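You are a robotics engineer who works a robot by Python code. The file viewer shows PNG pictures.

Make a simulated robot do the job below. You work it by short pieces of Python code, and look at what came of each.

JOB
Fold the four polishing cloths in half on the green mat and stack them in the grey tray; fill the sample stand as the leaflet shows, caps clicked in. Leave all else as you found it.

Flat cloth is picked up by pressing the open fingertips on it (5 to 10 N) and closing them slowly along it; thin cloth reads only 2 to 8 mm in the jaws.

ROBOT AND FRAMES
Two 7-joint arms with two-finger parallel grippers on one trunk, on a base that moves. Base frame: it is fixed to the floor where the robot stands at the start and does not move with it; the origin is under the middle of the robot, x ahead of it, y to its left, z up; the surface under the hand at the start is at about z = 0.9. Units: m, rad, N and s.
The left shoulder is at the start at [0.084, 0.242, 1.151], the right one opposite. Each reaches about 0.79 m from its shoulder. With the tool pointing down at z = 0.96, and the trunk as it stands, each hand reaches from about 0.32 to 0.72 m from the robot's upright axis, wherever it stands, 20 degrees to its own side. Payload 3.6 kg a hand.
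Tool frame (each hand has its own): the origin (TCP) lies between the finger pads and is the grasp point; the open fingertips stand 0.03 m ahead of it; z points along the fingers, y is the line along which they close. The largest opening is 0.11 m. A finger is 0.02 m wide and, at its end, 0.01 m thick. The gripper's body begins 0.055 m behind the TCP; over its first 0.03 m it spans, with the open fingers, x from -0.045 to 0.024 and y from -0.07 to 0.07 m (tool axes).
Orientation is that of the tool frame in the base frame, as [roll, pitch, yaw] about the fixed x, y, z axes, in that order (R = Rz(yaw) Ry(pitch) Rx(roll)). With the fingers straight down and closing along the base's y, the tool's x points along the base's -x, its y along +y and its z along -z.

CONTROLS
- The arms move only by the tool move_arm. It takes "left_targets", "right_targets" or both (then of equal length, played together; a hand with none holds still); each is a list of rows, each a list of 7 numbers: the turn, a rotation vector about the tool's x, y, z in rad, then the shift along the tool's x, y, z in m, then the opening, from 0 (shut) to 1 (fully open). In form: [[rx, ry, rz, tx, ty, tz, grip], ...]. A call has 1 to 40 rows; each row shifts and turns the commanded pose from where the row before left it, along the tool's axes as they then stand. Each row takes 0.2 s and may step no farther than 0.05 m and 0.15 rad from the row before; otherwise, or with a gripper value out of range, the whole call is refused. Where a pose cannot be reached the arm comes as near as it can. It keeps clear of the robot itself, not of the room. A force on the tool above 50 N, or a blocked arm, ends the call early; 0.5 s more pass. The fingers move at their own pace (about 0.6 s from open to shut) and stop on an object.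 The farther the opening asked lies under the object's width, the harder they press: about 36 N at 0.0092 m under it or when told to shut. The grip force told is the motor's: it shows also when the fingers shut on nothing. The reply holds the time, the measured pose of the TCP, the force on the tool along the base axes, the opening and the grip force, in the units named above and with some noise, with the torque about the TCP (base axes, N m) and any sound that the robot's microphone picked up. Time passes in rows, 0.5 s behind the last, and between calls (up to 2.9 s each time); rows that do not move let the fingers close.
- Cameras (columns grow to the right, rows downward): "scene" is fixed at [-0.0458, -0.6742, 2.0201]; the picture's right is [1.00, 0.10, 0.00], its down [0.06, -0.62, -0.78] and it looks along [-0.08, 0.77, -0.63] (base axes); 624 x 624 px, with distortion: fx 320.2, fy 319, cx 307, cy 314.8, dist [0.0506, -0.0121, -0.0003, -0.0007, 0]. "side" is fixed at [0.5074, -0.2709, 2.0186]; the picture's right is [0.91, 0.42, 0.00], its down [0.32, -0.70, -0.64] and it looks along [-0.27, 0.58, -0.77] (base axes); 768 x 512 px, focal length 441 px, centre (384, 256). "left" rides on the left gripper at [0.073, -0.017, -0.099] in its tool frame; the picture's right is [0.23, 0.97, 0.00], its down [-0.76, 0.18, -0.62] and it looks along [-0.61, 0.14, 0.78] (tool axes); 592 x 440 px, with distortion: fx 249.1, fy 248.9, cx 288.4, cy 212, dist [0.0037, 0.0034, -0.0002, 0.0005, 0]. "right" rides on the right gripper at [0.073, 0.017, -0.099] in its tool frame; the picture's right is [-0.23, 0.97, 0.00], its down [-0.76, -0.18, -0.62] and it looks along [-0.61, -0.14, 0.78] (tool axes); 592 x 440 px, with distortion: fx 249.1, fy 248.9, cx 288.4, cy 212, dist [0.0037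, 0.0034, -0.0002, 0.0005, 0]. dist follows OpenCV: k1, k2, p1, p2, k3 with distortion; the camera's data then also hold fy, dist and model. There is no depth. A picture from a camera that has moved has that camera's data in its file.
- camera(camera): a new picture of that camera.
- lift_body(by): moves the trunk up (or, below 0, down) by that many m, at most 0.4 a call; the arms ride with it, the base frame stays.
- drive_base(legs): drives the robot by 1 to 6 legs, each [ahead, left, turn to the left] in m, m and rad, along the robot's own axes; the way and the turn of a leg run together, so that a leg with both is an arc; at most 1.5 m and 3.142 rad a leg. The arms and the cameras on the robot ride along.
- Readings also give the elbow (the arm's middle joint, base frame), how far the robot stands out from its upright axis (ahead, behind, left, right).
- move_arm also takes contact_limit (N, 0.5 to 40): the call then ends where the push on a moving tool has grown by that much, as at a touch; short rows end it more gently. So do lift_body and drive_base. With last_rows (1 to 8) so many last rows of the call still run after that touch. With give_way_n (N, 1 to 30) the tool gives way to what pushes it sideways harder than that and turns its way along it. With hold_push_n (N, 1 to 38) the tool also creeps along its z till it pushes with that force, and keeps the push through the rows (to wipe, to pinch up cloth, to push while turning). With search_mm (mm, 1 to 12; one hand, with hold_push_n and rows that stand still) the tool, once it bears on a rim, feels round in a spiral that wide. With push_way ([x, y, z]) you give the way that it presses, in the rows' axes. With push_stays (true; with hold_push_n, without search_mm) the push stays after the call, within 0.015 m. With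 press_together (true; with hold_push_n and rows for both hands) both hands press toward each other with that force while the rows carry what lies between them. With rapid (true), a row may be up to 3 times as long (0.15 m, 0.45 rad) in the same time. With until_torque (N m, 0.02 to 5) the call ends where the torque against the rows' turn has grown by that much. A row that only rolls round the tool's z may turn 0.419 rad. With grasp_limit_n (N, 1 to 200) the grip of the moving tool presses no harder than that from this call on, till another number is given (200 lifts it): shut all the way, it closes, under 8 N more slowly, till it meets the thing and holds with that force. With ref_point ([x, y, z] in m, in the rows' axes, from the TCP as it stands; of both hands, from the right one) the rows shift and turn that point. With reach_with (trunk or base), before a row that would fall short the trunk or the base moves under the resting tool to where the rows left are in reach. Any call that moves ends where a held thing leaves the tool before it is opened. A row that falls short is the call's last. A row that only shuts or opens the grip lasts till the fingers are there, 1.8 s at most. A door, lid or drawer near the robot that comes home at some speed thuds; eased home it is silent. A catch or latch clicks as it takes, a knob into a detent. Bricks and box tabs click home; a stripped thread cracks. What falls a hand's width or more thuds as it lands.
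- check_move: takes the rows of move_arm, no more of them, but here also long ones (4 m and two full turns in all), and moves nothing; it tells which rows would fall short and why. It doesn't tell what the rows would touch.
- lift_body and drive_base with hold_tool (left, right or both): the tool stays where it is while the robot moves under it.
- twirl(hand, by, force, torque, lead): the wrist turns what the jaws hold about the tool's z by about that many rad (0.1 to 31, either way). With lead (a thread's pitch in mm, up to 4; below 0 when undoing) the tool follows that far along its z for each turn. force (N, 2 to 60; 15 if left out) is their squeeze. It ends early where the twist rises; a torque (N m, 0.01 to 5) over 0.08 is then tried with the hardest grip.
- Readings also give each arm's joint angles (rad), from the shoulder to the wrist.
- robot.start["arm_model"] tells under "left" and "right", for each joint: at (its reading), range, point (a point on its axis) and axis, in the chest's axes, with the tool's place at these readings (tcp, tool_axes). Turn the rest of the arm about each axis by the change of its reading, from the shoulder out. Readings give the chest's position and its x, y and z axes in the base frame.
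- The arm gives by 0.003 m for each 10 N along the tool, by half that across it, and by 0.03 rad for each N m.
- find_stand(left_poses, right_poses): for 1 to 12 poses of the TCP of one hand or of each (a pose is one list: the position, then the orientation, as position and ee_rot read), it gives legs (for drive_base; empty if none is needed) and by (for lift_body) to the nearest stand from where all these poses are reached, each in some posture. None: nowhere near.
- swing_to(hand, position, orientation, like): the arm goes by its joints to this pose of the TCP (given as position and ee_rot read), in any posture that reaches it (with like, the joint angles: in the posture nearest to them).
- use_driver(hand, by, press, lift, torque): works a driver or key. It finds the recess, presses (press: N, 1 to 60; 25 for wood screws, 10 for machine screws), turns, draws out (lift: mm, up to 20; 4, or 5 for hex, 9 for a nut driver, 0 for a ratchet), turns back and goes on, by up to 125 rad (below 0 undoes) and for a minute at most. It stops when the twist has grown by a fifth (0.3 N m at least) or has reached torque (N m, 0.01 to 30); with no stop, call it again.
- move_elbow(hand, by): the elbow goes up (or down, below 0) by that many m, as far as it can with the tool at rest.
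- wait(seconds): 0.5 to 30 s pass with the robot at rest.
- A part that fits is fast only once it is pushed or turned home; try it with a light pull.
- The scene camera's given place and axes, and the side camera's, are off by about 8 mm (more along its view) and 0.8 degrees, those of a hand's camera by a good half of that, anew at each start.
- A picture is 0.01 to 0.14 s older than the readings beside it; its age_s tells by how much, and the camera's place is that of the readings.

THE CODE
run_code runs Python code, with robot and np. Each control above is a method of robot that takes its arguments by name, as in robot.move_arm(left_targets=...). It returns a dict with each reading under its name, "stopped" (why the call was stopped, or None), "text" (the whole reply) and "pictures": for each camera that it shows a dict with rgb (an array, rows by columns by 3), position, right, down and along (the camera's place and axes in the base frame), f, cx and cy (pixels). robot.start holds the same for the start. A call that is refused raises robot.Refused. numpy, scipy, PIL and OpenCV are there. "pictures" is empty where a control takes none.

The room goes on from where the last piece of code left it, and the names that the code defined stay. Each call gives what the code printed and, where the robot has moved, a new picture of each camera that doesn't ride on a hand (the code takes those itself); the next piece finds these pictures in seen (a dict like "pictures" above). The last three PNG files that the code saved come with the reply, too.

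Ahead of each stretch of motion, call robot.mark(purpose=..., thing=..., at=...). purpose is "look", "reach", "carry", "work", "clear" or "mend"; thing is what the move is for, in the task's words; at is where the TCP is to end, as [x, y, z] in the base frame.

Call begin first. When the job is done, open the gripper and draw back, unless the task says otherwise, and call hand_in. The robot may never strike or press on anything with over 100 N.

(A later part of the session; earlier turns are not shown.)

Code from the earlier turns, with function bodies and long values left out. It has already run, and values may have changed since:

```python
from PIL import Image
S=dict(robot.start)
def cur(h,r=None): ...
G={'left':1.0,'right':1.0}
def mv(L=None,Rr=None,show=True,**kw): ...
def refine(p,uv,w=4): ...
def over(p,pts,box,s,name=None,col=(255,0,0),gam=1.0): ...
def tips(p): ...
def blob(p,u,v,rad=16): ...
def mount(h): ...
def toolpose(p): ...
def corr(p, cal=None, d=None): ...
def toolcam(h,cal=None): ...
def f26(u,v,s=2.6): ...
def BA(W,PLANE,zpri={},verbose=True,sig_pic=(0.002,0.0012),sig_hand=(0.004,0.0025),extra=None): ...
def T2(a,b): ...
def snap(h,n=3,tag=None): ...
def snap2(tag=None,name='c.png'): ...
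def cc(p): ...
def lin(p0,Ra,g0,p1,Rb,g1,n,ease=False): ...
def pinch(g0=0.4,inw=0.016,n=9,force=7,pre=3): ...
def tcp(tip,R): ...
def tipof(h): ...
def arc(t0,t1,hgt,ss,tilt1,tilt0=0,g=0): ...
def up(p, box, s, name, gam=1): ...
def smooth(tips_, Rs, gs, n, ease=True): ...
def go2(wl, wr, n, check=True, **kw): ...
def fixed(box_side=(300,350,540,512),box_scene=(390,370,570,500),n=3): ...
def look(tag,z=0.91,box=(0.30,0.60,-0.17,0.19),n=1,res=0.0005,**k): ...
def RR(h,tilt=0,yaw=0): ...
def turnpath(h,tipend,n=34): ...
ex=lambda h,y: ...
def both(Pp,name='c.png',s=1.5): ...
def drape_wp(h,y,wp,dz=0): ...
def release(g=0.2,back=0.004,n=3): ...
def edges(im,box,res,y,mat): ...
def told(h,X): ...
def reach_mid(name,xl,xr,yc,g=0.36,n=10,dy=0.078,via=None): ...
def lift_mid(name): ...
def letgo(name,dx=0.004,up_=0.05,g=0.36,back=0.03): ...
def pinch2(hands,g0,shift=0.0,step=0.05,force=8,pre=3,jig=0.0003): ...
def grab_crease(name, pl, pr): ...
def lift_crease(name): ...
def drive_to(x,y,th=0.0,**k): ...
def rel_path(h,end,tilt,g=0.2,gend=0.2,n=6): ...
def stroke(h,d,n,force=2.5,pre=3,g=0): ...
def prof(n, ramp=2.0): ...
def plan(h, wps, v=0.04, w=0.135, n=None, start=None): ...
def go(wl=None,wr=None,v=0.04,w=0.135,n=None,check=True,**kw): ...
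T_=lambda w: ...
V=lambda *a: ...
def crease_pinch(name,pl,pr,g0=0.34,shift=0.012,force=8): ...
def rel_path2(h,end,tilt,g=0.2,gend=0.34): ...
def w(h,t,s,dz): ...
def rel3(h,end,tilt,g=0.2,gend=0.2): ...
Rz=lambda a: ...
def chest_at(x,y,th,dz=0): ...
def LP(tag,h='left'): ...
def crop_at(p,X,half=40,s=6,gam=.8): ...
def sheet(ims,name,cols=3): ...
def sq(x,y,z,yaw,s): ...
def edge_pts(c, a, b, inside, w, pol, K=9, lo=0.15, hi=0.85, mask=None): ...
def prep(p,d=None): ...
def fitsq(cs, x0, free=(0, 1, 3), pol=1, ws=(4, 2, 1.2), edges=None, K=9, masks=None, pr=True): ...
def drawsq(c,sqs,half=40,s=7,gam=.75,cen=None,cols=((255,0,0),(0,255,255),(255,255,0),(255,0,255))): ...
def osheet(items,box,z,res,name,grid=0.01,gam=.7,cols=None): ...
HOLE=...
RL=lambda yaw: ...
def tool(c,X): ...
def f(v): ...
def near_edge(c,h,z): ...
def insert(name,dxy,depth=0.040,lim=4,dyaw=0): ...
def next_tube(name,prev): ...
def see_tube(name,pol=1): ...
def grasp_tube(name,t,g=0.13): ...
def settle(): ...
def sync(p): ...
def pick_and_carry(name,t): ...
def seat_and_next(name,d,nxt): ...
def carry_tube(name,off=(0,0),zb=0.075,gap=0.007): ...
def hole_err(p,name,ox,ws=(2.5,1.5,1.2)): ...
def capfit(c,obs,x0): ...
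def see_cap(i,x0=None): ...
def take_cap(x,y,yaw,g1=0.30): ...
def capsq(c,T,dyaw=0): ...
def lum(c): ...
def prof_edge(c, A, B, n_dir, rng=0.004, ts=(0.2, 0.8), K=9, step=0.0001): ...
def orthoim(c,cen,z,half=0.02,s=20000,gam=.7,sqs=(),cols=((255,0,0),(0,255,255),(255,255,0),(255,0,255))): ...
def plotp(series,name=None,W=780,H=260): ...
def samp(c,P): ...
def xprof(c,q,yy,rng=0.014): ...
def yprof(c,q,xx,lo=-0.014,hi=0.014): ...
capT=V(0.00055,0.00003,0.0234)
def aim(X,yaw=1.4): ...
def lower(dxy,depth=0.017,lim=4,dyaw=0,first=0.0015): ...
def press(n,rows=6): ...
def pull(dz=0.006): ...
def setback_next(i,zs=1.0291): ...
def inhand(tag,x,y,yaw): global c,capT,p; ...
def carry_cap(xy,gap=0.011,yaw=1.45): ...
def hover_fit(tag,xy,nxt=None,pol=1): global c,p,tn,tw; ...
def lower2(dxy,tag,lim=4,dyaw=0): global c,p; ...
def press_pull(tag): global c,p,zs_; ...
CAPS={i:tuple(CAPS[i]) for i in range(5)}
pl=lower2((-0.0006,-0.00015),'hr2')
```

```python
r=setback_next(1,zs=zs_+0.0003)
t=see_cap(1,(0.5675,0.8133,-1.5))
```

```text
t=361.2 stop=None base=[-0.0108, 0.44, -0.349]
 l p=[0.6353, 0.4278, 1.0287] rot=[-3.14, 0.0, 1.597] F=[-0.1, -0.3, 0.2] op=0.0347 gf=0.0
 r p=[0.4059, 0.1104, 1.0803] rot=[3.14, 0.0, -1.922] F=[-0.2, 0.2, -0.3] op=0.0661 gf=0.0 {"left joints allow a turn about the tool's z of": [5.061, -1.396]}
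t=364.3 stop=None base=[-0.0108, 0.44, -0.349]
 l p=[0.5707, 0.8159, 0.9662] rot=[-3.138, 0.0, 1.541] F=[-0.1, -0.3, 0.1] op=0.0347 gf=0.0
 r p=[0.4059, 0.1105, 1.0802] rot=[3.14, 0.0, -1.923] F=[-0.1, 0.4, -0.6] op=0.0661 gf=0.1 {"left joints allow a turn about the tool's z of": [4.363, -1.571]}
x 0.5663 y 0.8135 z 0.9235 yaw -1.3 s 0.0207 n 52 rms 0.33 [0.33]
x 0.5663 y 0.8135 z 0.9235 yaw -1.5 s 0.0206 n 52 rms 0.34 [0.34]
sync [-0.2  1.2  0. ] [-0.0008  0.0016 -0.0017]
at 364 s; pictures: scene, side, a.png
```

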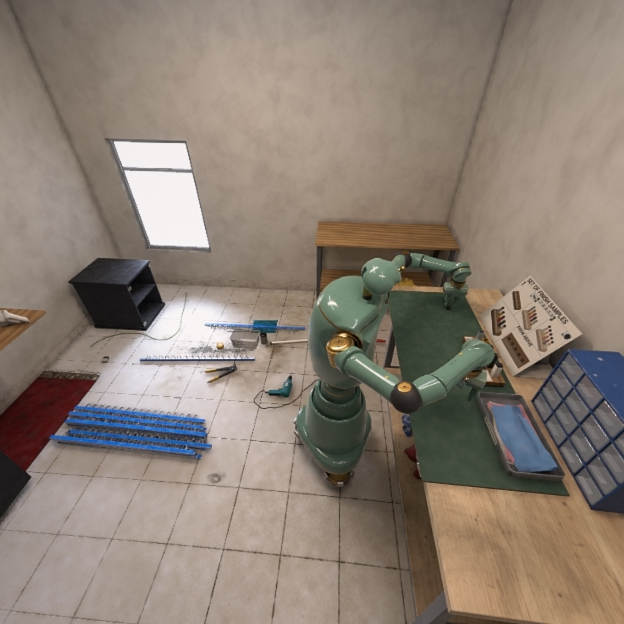

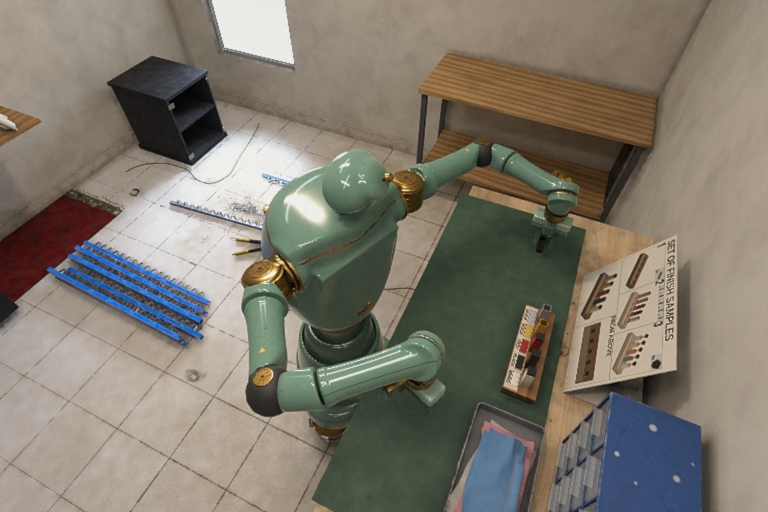

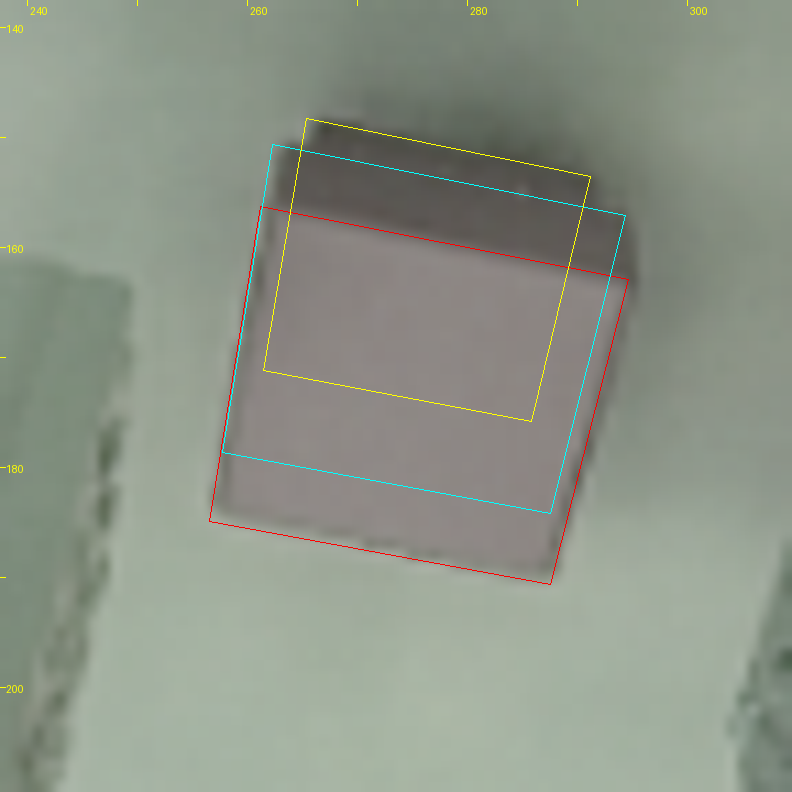

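```python
ZG=0.9463
r=take_cap(0.5666,0.8135,-1.5)
inhand('g1',0.5666,0.8135,-1.5); Image.open('a.png').save('c.png')
assert 0.0185<S['left_opening']<0.0212 and abs(capT[0])<0.003
r=carry_cap((0.6330,0.47745))
plug=hover_fit('hg1',(0.6330,0.47745),HOLE['silver'])
```

```text
t=366.2 stop=None base=[-0.0108, 0.44, -0.349]
 l p=[0.568, 0.8138, 0.9467] rot=[3.14, 0.007, 1.536] F=[0.0, -0.1, 0.2] op=0.0199 gf=30.7
 r p=[0.4059, 0.1104, 1.0801] rot=[3.14, 0.0, -1.923] F=[-0.2, 0.2, -0.5] op=0.0661 gf=0.0 {'left_mean force': [0.01, -0.17, 0.2], 'right_mean force': [-0.23, 0.37, -0.58], "left joints allow a turn about the tool's z of": [4.363, -1.571]}
x 0.5666 y 0.8134 z 0.9235 yaw -1.9 s 0.0207 n 26 rms 0.14 [0.14]
cap top in tool [1.900e-01 2.000e-02 2.342e+01] tool [179.92   0.32  88.01]
sync [-0.2  1.4 -0.2] [ 0.0003  0.0019 -0.002 ]
lowest plug near tubes 1.0081948173868147
t=369.2 stop=None base=[-0.0108, 0.44, -0.349]
 l p=[0.6334, 0.4765, 1.0475] rot=[3.138, -0.002, 1.592] F=[-0.1, 0.0, 0.0] op=0.0199 gf=30.2
 r p=[0.4061, 0.1104, 1.08] rot=[3.14, 0.0, -1.921] F=[-0.5, 0.4, -0.4] op=0.0661 gf=0.0 {"left joints allow a turn about the tool's z of": [4.887, -1.396]}
plug [0.63191 0.4761  1.00832] [ 1.7974e+02 -1.0000e-01  9.1180e+01]
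sync [-0.4  1.2  0. ] [-0.0008  0.0003 -0.0014]
at 369 s; pictures: scene, side, c.png, a.png, b.png
```

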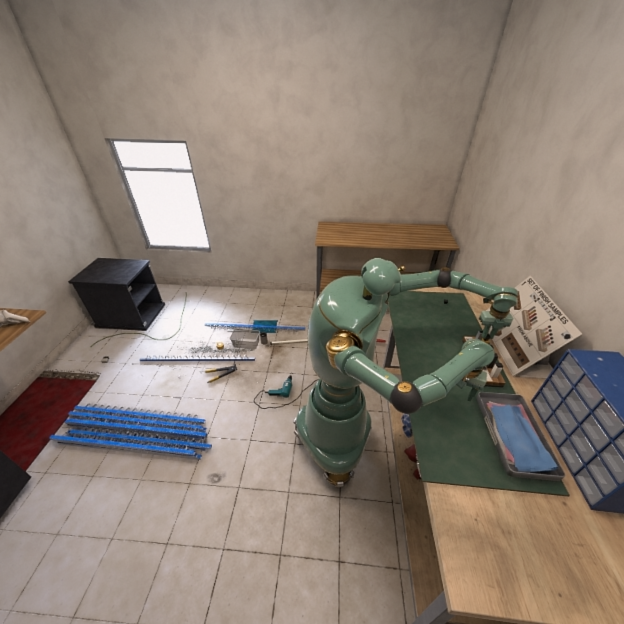

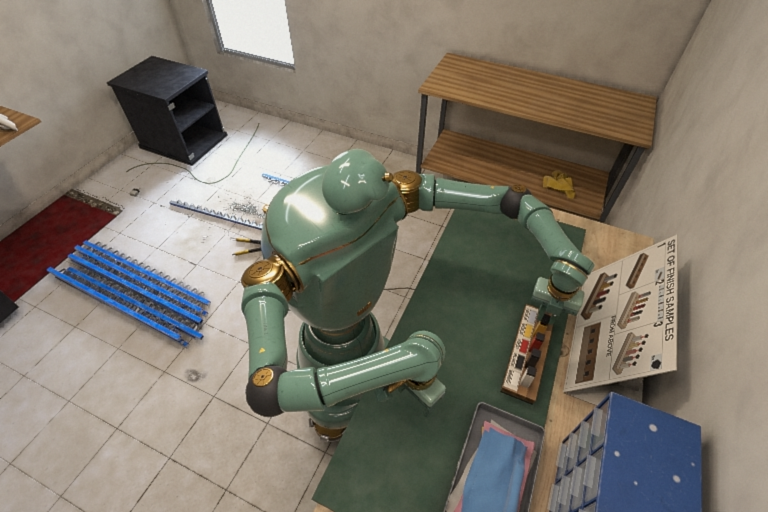

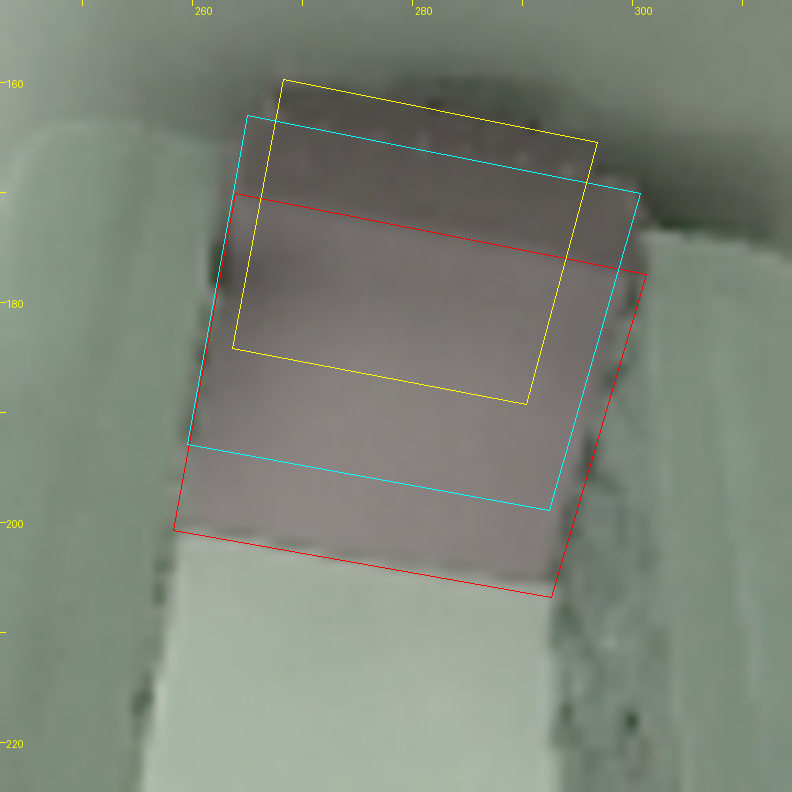

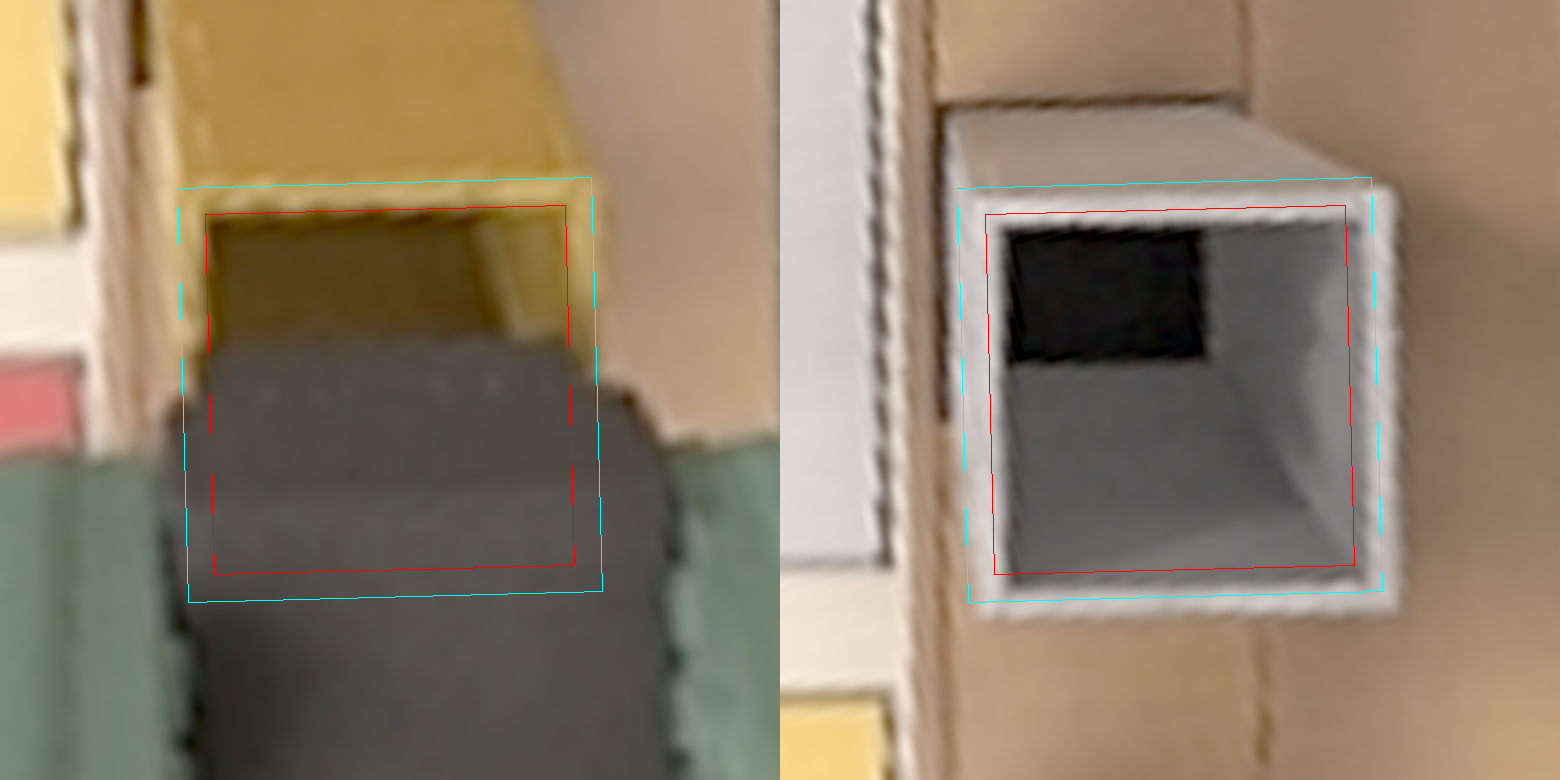

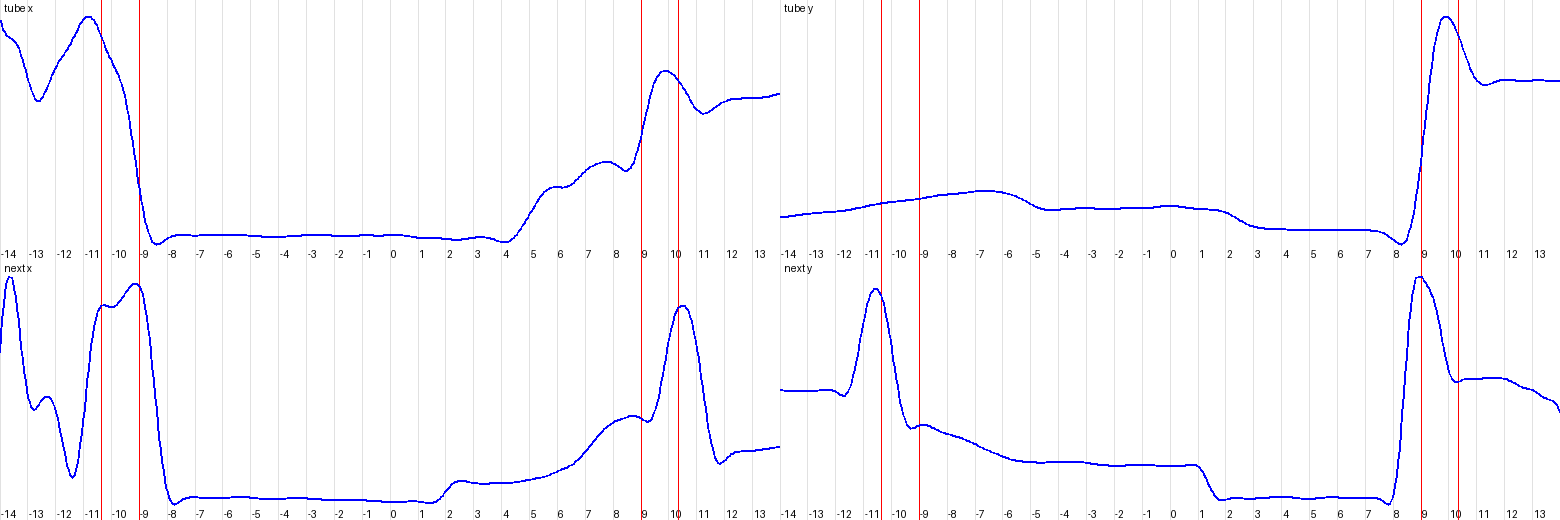

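```python
pl=lower2((0.0007,0.0014),'hg2'); Image.open('a.png').save('b.png')
if pl[2]<0.9935: press_pull('hg3')
```

```text
t=371.1 stop=None base=[-0.0108, 0.44, -0.349]
 l p=[0.6339, 0.478, 1.03] rot=[3.135, 0.0, 1.59] F=[0.2, -0.5, 2.8] op=0.0199 gf=30.9
 r p=[0.4057, 0.1102, 1.0802] rot=[3.14, 0.002, -1.923] F=[-0.4, 0.3, -0.3] op=0.0661 gf=0.0 {"left joints allow a turn about the tool's z of": [4.887, -1.396]}
plug [0.63247 0.47762 0.99089]
t=372.7 stop=None base=[-0.0108, 0.44, -0.349]
 l p=[0.6328, 0.4776, 1.0283] rot=[3.124, 0.007, 1.592] F=[0.9, -0.1, 37.1] op=0.0199 gf=30.3
 r p=[0.4031, 0.1102, 1.0807] rot=[-3.142, 0.002, -1.923] F=[-0.6, 0.4, -0.4] op=0.0661 gf=0.0 {'left_mean force': [1.08, -0.24, 27.95], 'right_mean force': [-0.46, 0.41, -0.42], "left joints allow a turn about the tool's z of": [5.061, -1.396], 'heard': 'snap'}
['t: 372.7', 'heard: snap']
pressed: plug [0.63168 0.47662 0.98909] snap
t=373.8 stop=None base=[-0.0109, 0.44, -0.349]
 l p=[0.6336, 0.4783, 1.0325] rot=[3.136, 0.0, 1.592] F=[-0.1, -0.4, -0.1] op=0.0199 gf=30.5
 r p=[0.4057, 0.1102, 1.0807] rot=[3.14, 0.002, -1.923] F=[-0.4, 0.5, -0.6] op=0.0661 gf=0.1 {"left joints allow a turn about the tool's z of": [4.887, -1.396]}
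pulled: plug [0.63225 0.47775 0.9931 ] None
at 374 s; pictures: scene, side, b.png, a.png
```

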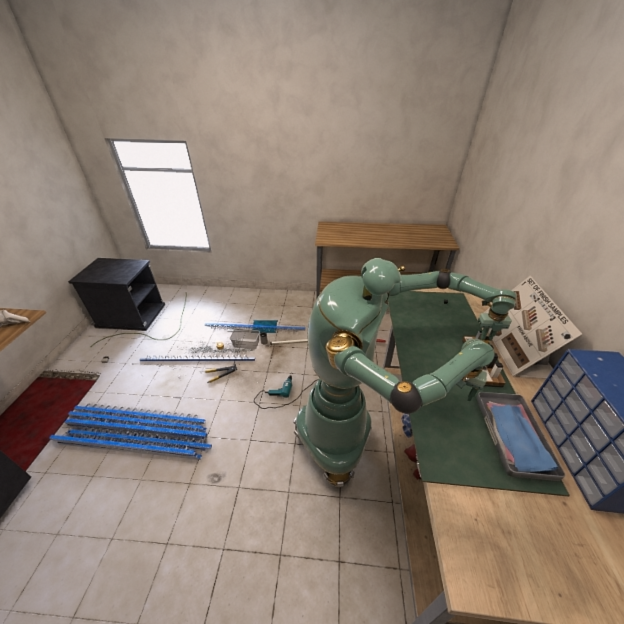

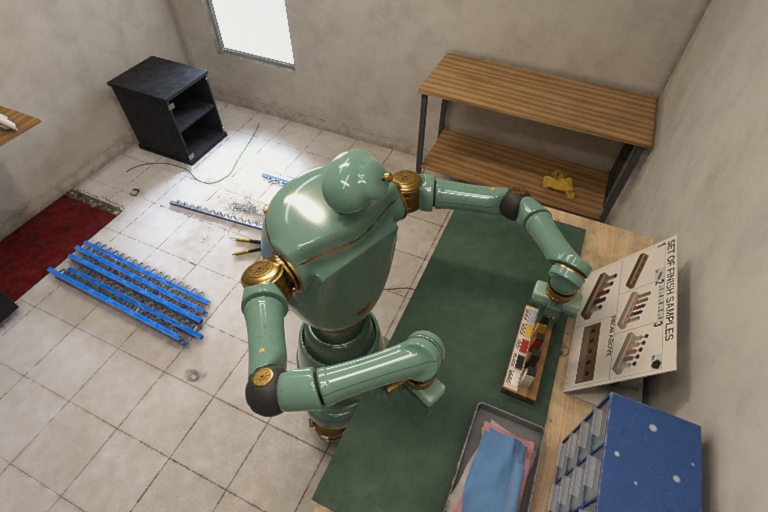

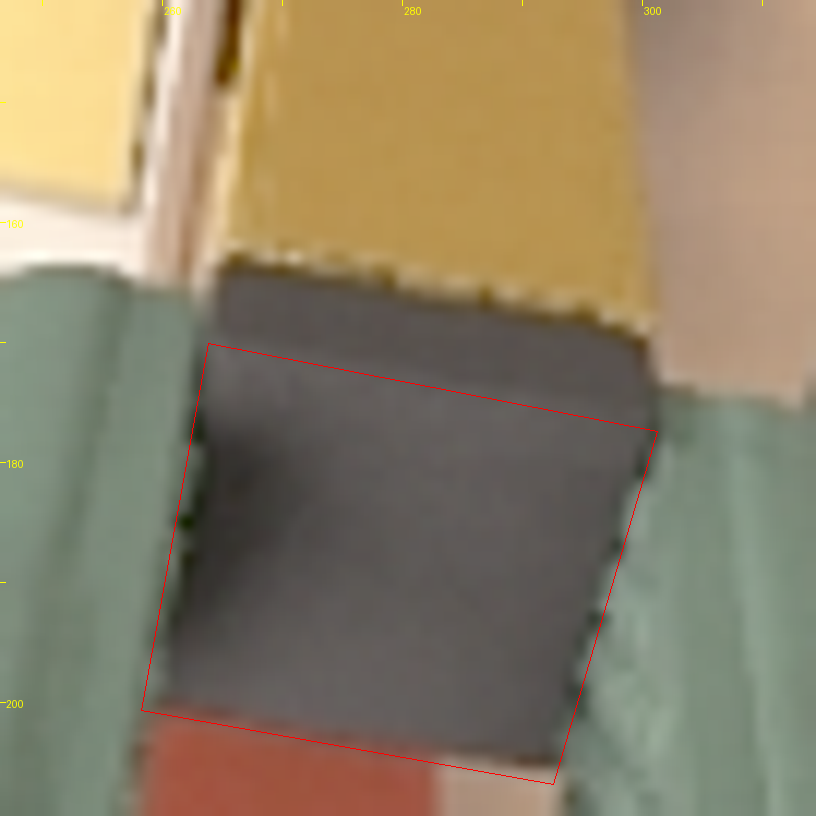

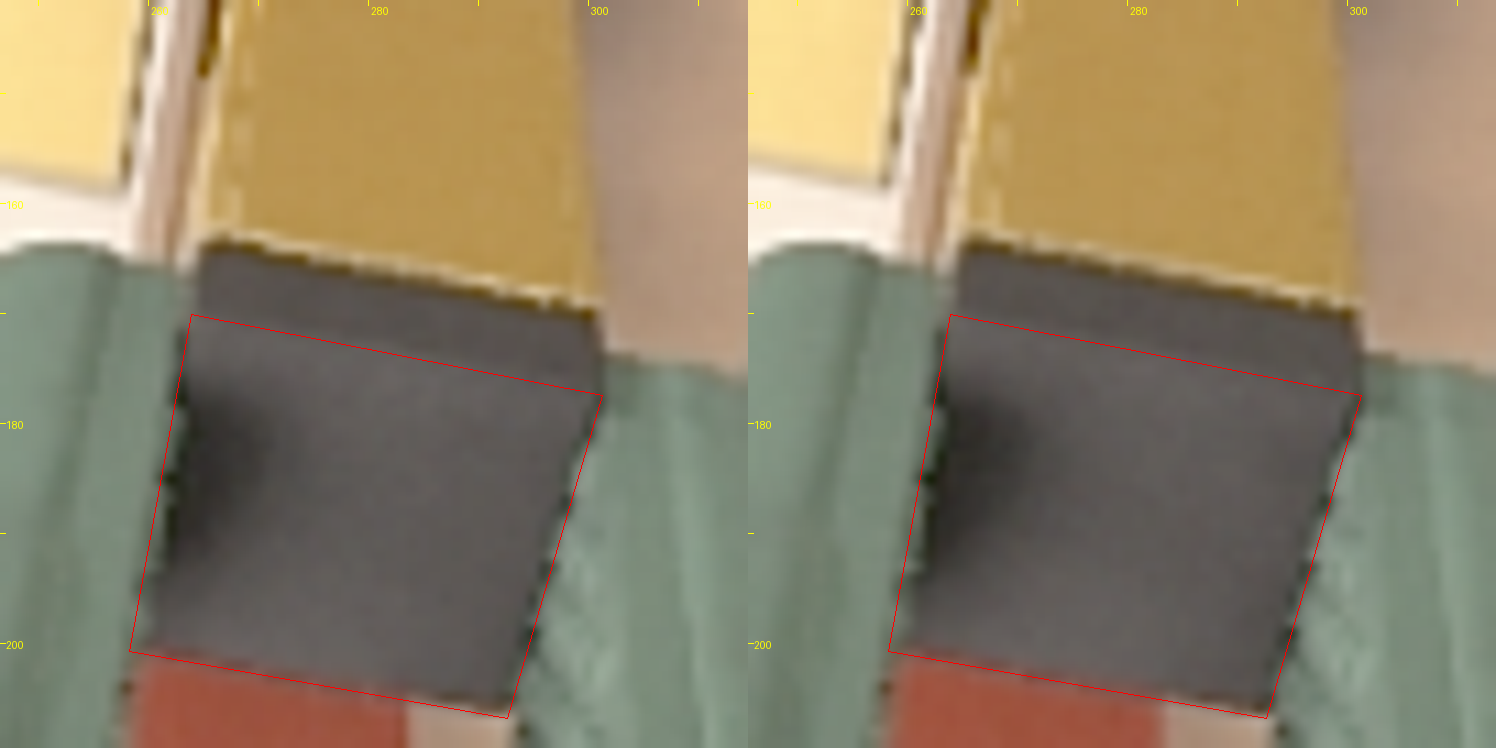

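```python
CAPS[0]=(0.5655,0.873,-7.7)
r=setback_next(0,zs=zs_+0.0003)
t=see_cap(0,(0.5645,0.873,-7.2))
```

```text
t=374.6 stop=None base=[-0.0108, 0.44, -0.349]
 l p=[0.6342, 0.479, 1.0287] rot=[3.138, -0.002, 1.592] F=[-0.1, 0.0, 0.3] op=0.035 gf=0.1
 r p=[0.4061, 0.1102, 1.0802] rot=[3.14, 0.0, -1.923] F=[-0.5, 0.4, -0.3] op=0.0661 gf=0.0 {"left joints allow a turn about the tool's z of": [4.887, -1.396]}
t=377.8 stop=None base=[-0.0108, 0.44, -0.349]
 l p=[0.5646, 0.8746, 0.9668] rot=[-3.138, -0.002, 1.452] F=[-0.1, -0.1, 0.1] op=0.035 gf=0.0
 r p=[0.4058, 0.1104, 1.0802] rot=[3.14, 0.0, -1.923] F=[-0.4, 0.4, -0.3] op=0.0661 gf=0.0 {"left joints allow a turn about the tool's z of": [4.014, -1.92]}
x 0.5649 y 0.8734 z 0.9235 yaw -8.3 s 0.0207 n 52 rms 0.43 [0.43]
x 0.5649 y 0.8734 z 0.9235 yaw -8.3 s 0.0209 n 52 rms 0.40 [0.4]
sync [-0.1  1.2 -0.1] [-0.      0.0003 -0.0018]
at 378 s; pictures: scene, side, a.png
```

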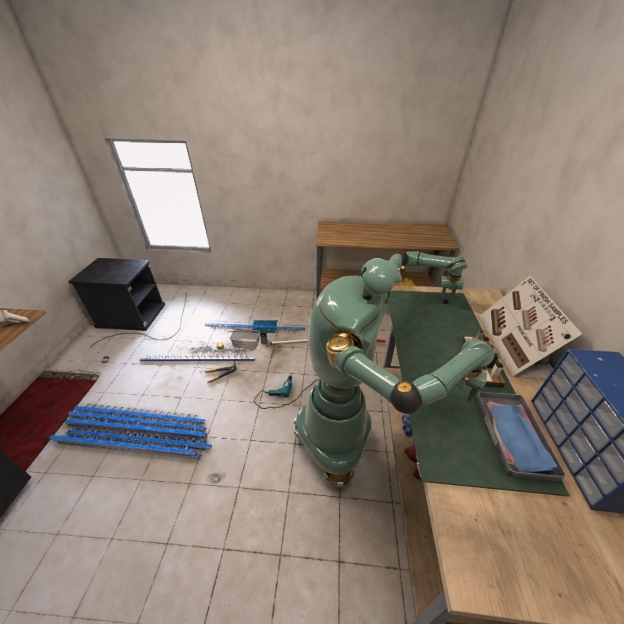

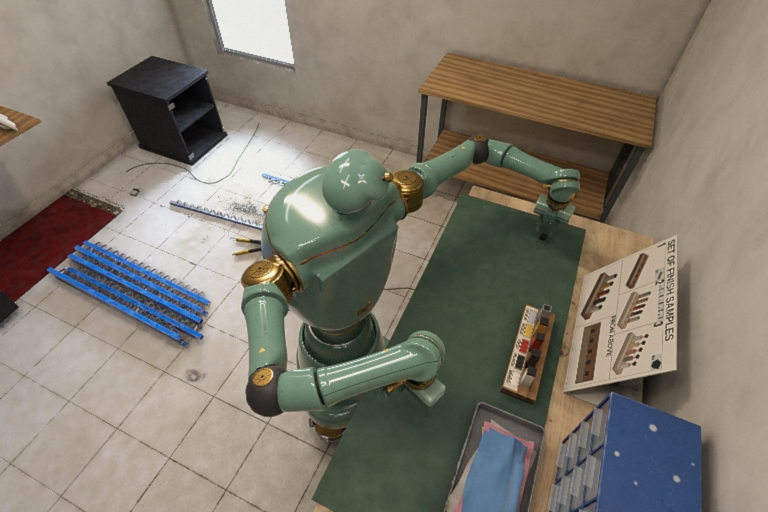

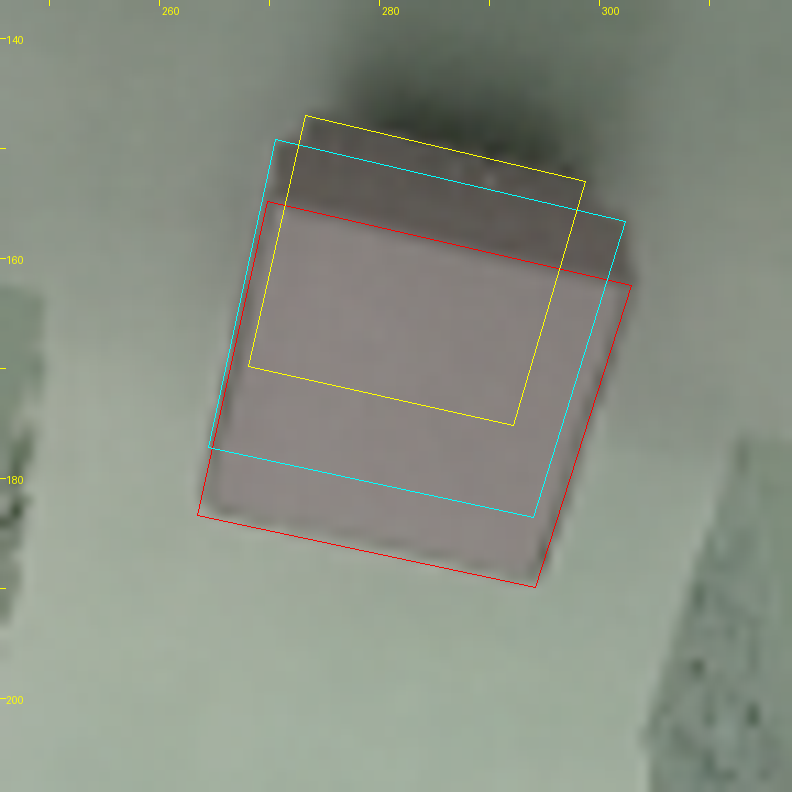

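```python
r=take_cap(0.5650,0.8734,-8.3)
inhand('g0',0.5650,0.8734,-8.3); Image.open('a.png').save('c.png')
assert 0.0185<S['left_opening']<0.0212 and abs(capT[0])<0.003
r=carry_cap((0.6309,0.5296))
plug=hover_fit('hs1',(0.6309,0.5296))
```

```text
t=380.1 stop=None base=[-0.0108, 0.44, -0.349]
 l p=[0.5661, 0.8737, 0.947] rot=[3.14, -0.002, 1.417] F=[-0.2, -0.1, 0.2] op=0.0199 gf=32.4
 r p=[0.4058, 0.1105, 1.0801] rot=[3.14, 0.0, -1.923] F=[-0.4, 0.3, -0.3] op=0.0661 gf=0.1 {'left_mean force': [-0.24, -0.07, 0.15], 'right_mean force': [-0.44, 0.43, -0.25], "left joints allow a turn about the tool's z of": [4.014, -1.92]}
x 0.5650 y 0.8731 z 0.9235 yaw -8.9 s 0.0207 n 26 rms 0.28 [0.28]
cap top in tool [-0.07  0.2  23.91] tool [179.83  -0.18  81.21]
sync [-0.1  1.2 -0. ] [-0.0011  0.0017 -0.0023]
lowest plug near tubes 1.0086809568663555
t=383.3 stop=None base=[-0.0108, 0.44, -0.349]
 l p=[0.6323, 0.5301, 1.05] rot=[-3.14, 0.002, 1.597] F=[-0.1, 0.1, 0.0] op=0.0199 gf=31.8
 r p=[0.406, 0.1105, 1.0801] rot=[3.14, 0.0, -1.921] F=[-0.5, 0.4, -0.6] op=0.0661 gf=0.0 {"left joints allow a turn about the tool's z of": [4.887, -1.571]}
plug [0.63055 0.52923 1.01039] [-1.7991e+02  1.1000e-01  9.1550e+01]
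sync [-0.5  1.2  0.1] [ 0.0001  0.0006 -0.0027]
at 383 s; pictures: scene, side, c.png, a.png, b.png
```

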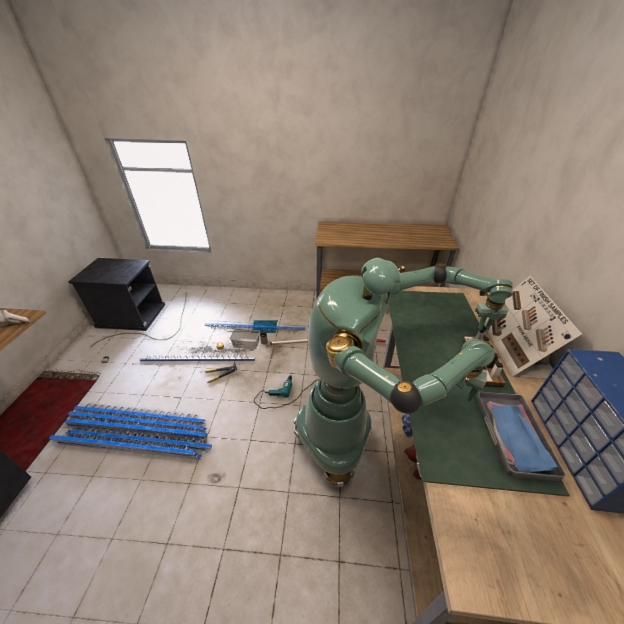

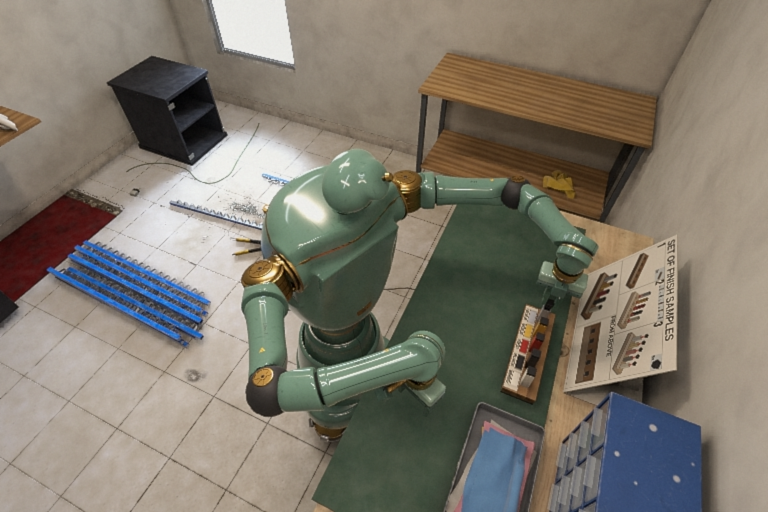

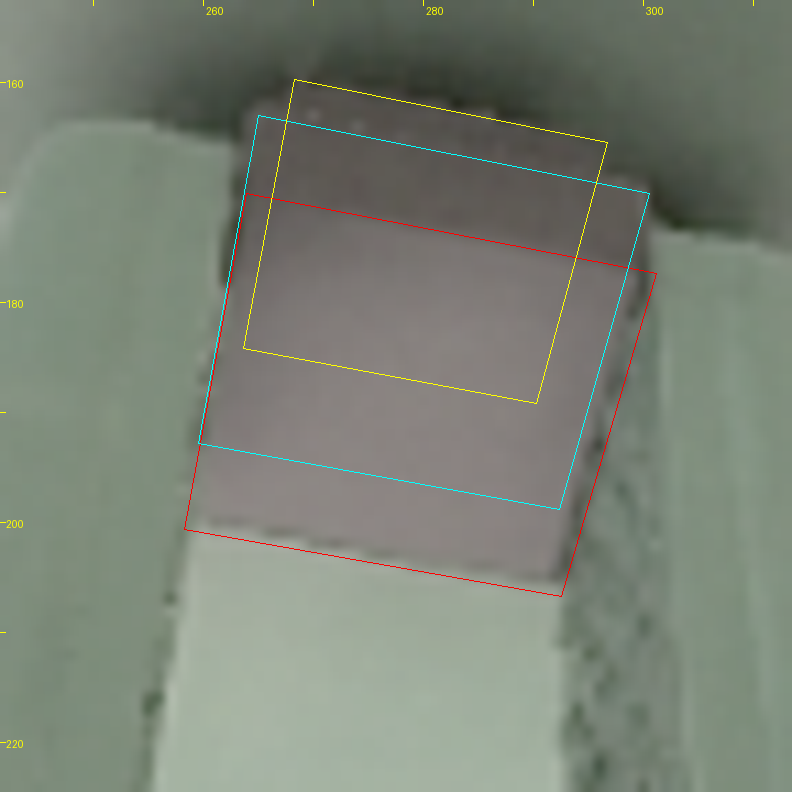

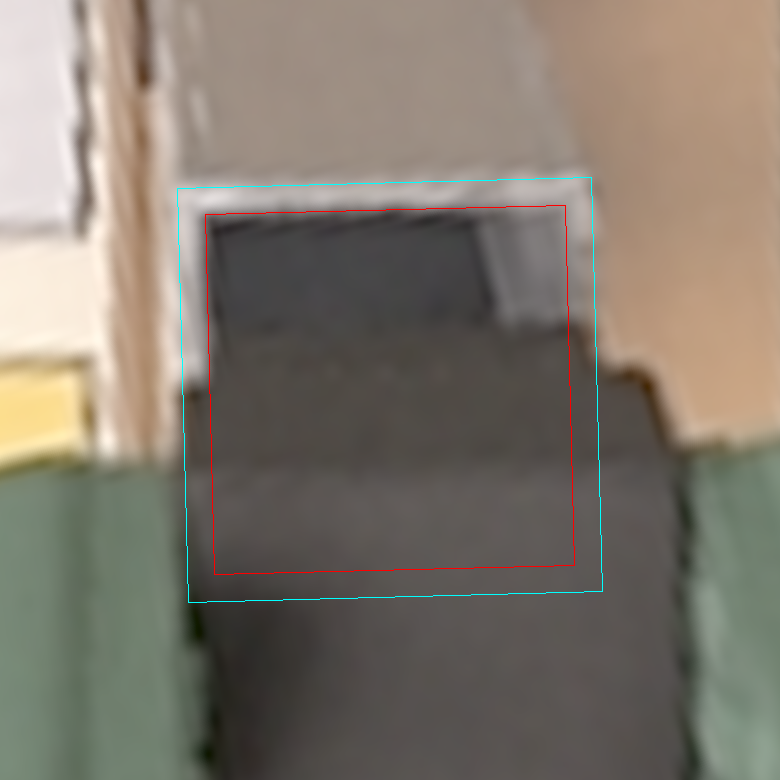

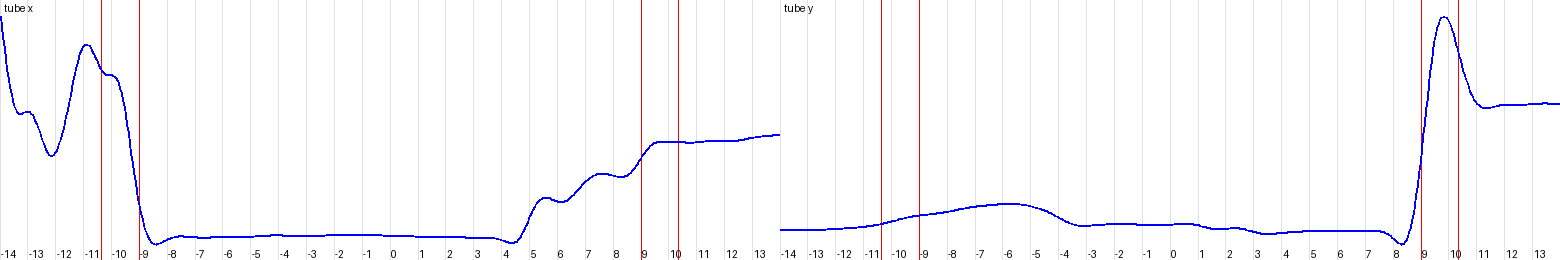

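```python
pl=lower2((0.0001,0.0001),'hs2'); Image.open('a.png').save('b.png')
if pl[2]<0.9935: press_pull('hs3')
```

```text
t=385.9 stop=stopped in row 9 (left hand): the force on the tool changed by as much as was asked; the commanded pose now lies on the row's line, as far along as the tool got base=[-0.0108, 0.44, -0.349]
 l p=[0.6328, 0.5303, 1.0325] rot=[-3.14, 0.002, 1.597] F=[0.0, -0.2, 2.1] op=0.0199 gf=32.0
 r p=[0.4056, 0.1103, 1.0801] rot=[3.14, 0.0, -1.923] F=[-0.4, 0.1, -0.4] op=0.0661 gf=0.0 {"left joints allow a turn about the tool's z of": [4.887, -1.396], 'stopped in row 9 (left hand)': "the force on the tool changed by as much as was asked; the commanded pose now lies on the row's line, as far along as the tool got"}
plug [0.63128 0.52953 0.99254]
t=387.6 stop=None base=[-0.0108, 0.44, -0.349]
 l p=[0.6314, 0.5292, 1.0286] rot=[3.131, 0.007, 1.599] F=[0.3, 1.0, 35.7] op=0.0199 gf=32.7
 r p=[0.4029, 0.1101, 1.0809] rot=[3.142, 0.002, -1.922] F=[-0.5, 0.4, -0.4] op=0.0661 gf=0.0 {'left_mean force': [0.42, 0.25, 26.69], 'right_mean force': [-0.4, 0.3, -0.48], "left joints allow a turn about the tool's z of": [4.887, -1.396], 'heard': 'snap'}
['t: 387.6', 'heard: snap']
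pressed: plug [0.63024 0.52811 0.98864] snap
t=388.7 stop=None base=[-0.0109, 0.44, -0.349]
 l p=[0.6322, 0.5308, 1.0334] rot=[3.14, 0.009, 1.599] F=[-0.3, -0.2, 0.0] op=0.0199 gf=32.2
 r p=[0.4057, 0.1105, 1.0807] rot=[3.14, 0.0, -1.923] F=[-0.4, 0.4, -0.2] op=0.0661 gf=0.1 {"left joints allow a turn about the tool's z of": [4.887, -1.396]}
pulled: plug [0.63071 0.52956 0.99349] None
at 389 s; pictures: scene, side, b.png, a.png
```

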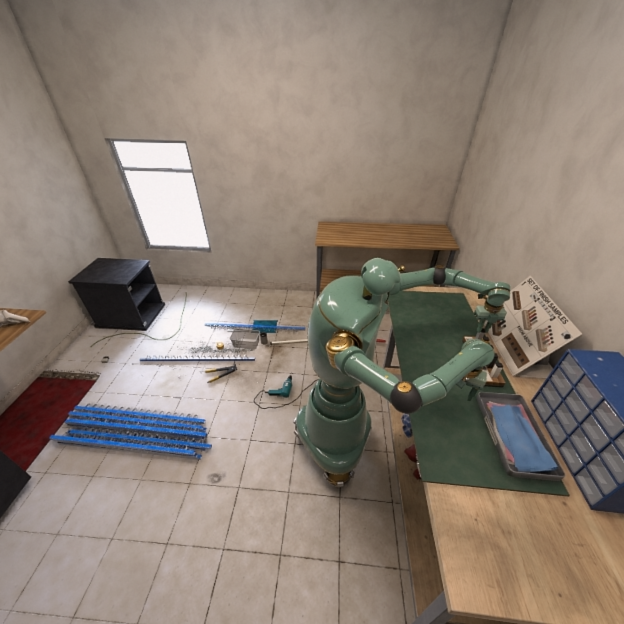

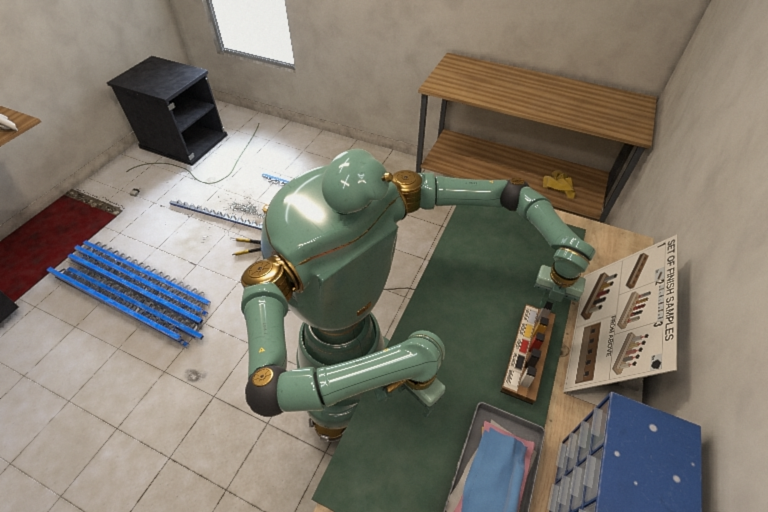

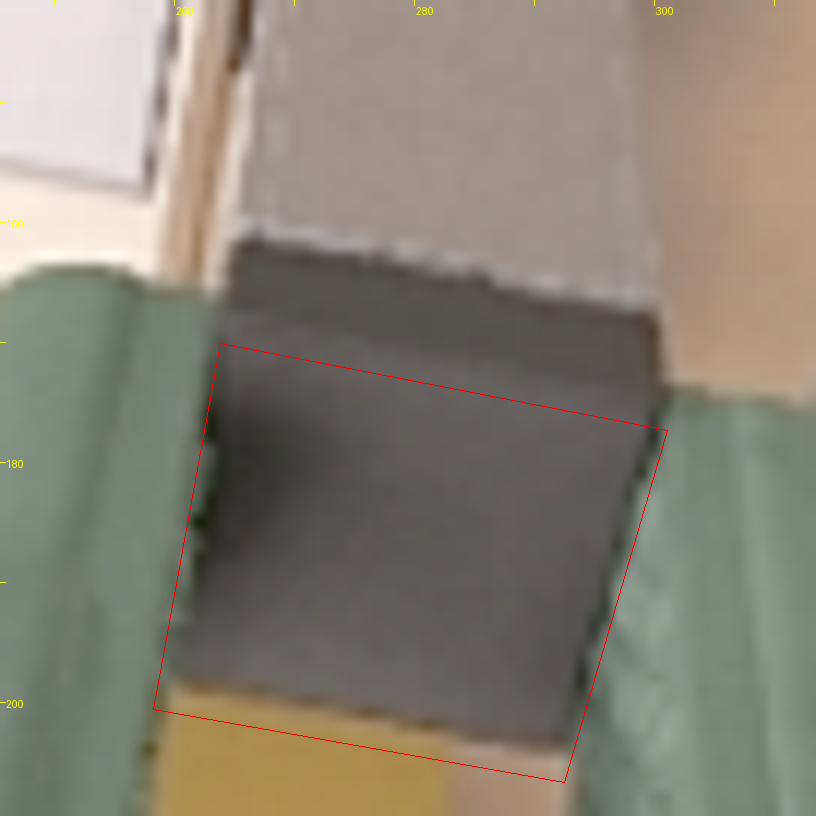

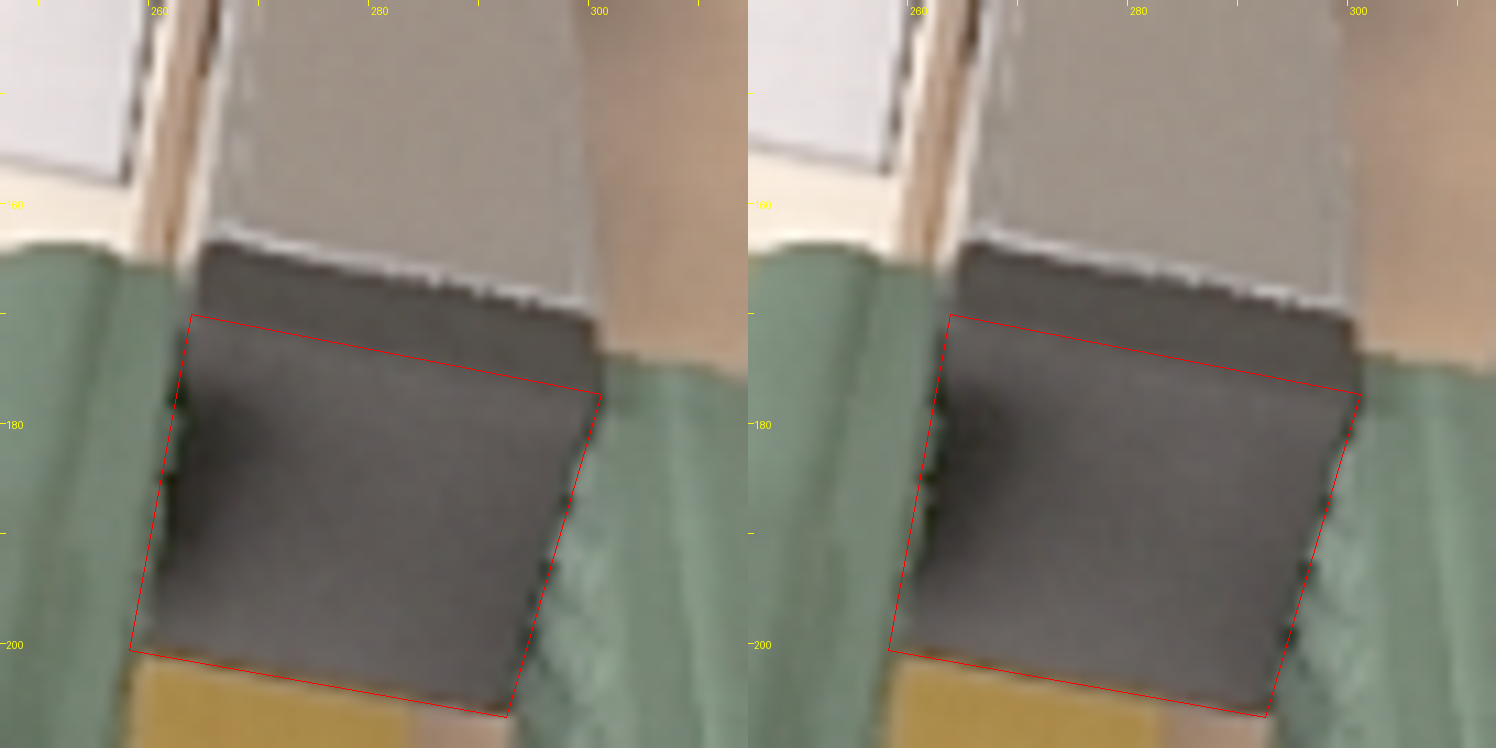

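```python
p0,R0_=cur('left'); g=G['left']; p1=V(p0[0],p0[1],zs_+0.0003); end=V(0.50,0.57,1.12)
robot.mark(purpose='clear',thing='cap',at=end.tolist())
mv([((p0+p1)/2,R0_,g),(p1,R0_,g),(p1,R0_,0.32)],None)
p0,R0_=cur('left')
r=go([(p0+[0,0,0.03],R0_,0.4),(end,R0_,0.7)],None,v=0.035)
p=snap('left',4,'end'); Image.fromarray(p['rgb'].astype(np.uint8)).resize((1184,880),Image.LANCZOS).save('b.png')
pr_=snap('right',4,'endr'); Image.fromarray(pr_['rgb'].astype(np.uint8)).resize((1184,880),Image.LANCZOS).save('c.png')
Q=fixed(box_side=(420,280,620,512),box_scene=(450,330,590,500),n=4)
```

```text
t=389.8 stop=None base=[-0.0108, 0.44, -0.349]
 l p=[0.6324, 0.5307, 1.0288] rot=[3.14, 0.007, 1.599] F=[-0.1, -0.1, 0.2] op=0.0347 gf=0.0
 r p=[0.406, 0.1104, 1.0802] rot=[3.14, 0.0, -1.923] F=[-0.5, 0.2, -0.4] op=0.0661 gf=0.1 {"left joints allow a turn about the tool's z of": [4.887, -1.396]}
t=392.1 stop=None base=[-0.0108, 0.44, -0.349]
 l p=[0.5001, 0.5707, 1.1198] rot=[3.141, 0.003, 1.597] F=[-0.1, -0.1, 0.1] op=0.078 gf=0.0
 r p=[0.406, 0.1104, 1.0801] rot=[3.14, 0.0, -1.923] F=[-0.4, 0.3, -0.2] op=0.0661 gf=0.0 {"left joints allow a turn about the tool's z of": [5.061, -1.222]}
at 392 s; pictures: scene, side, b.png, c.png, a.png
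```

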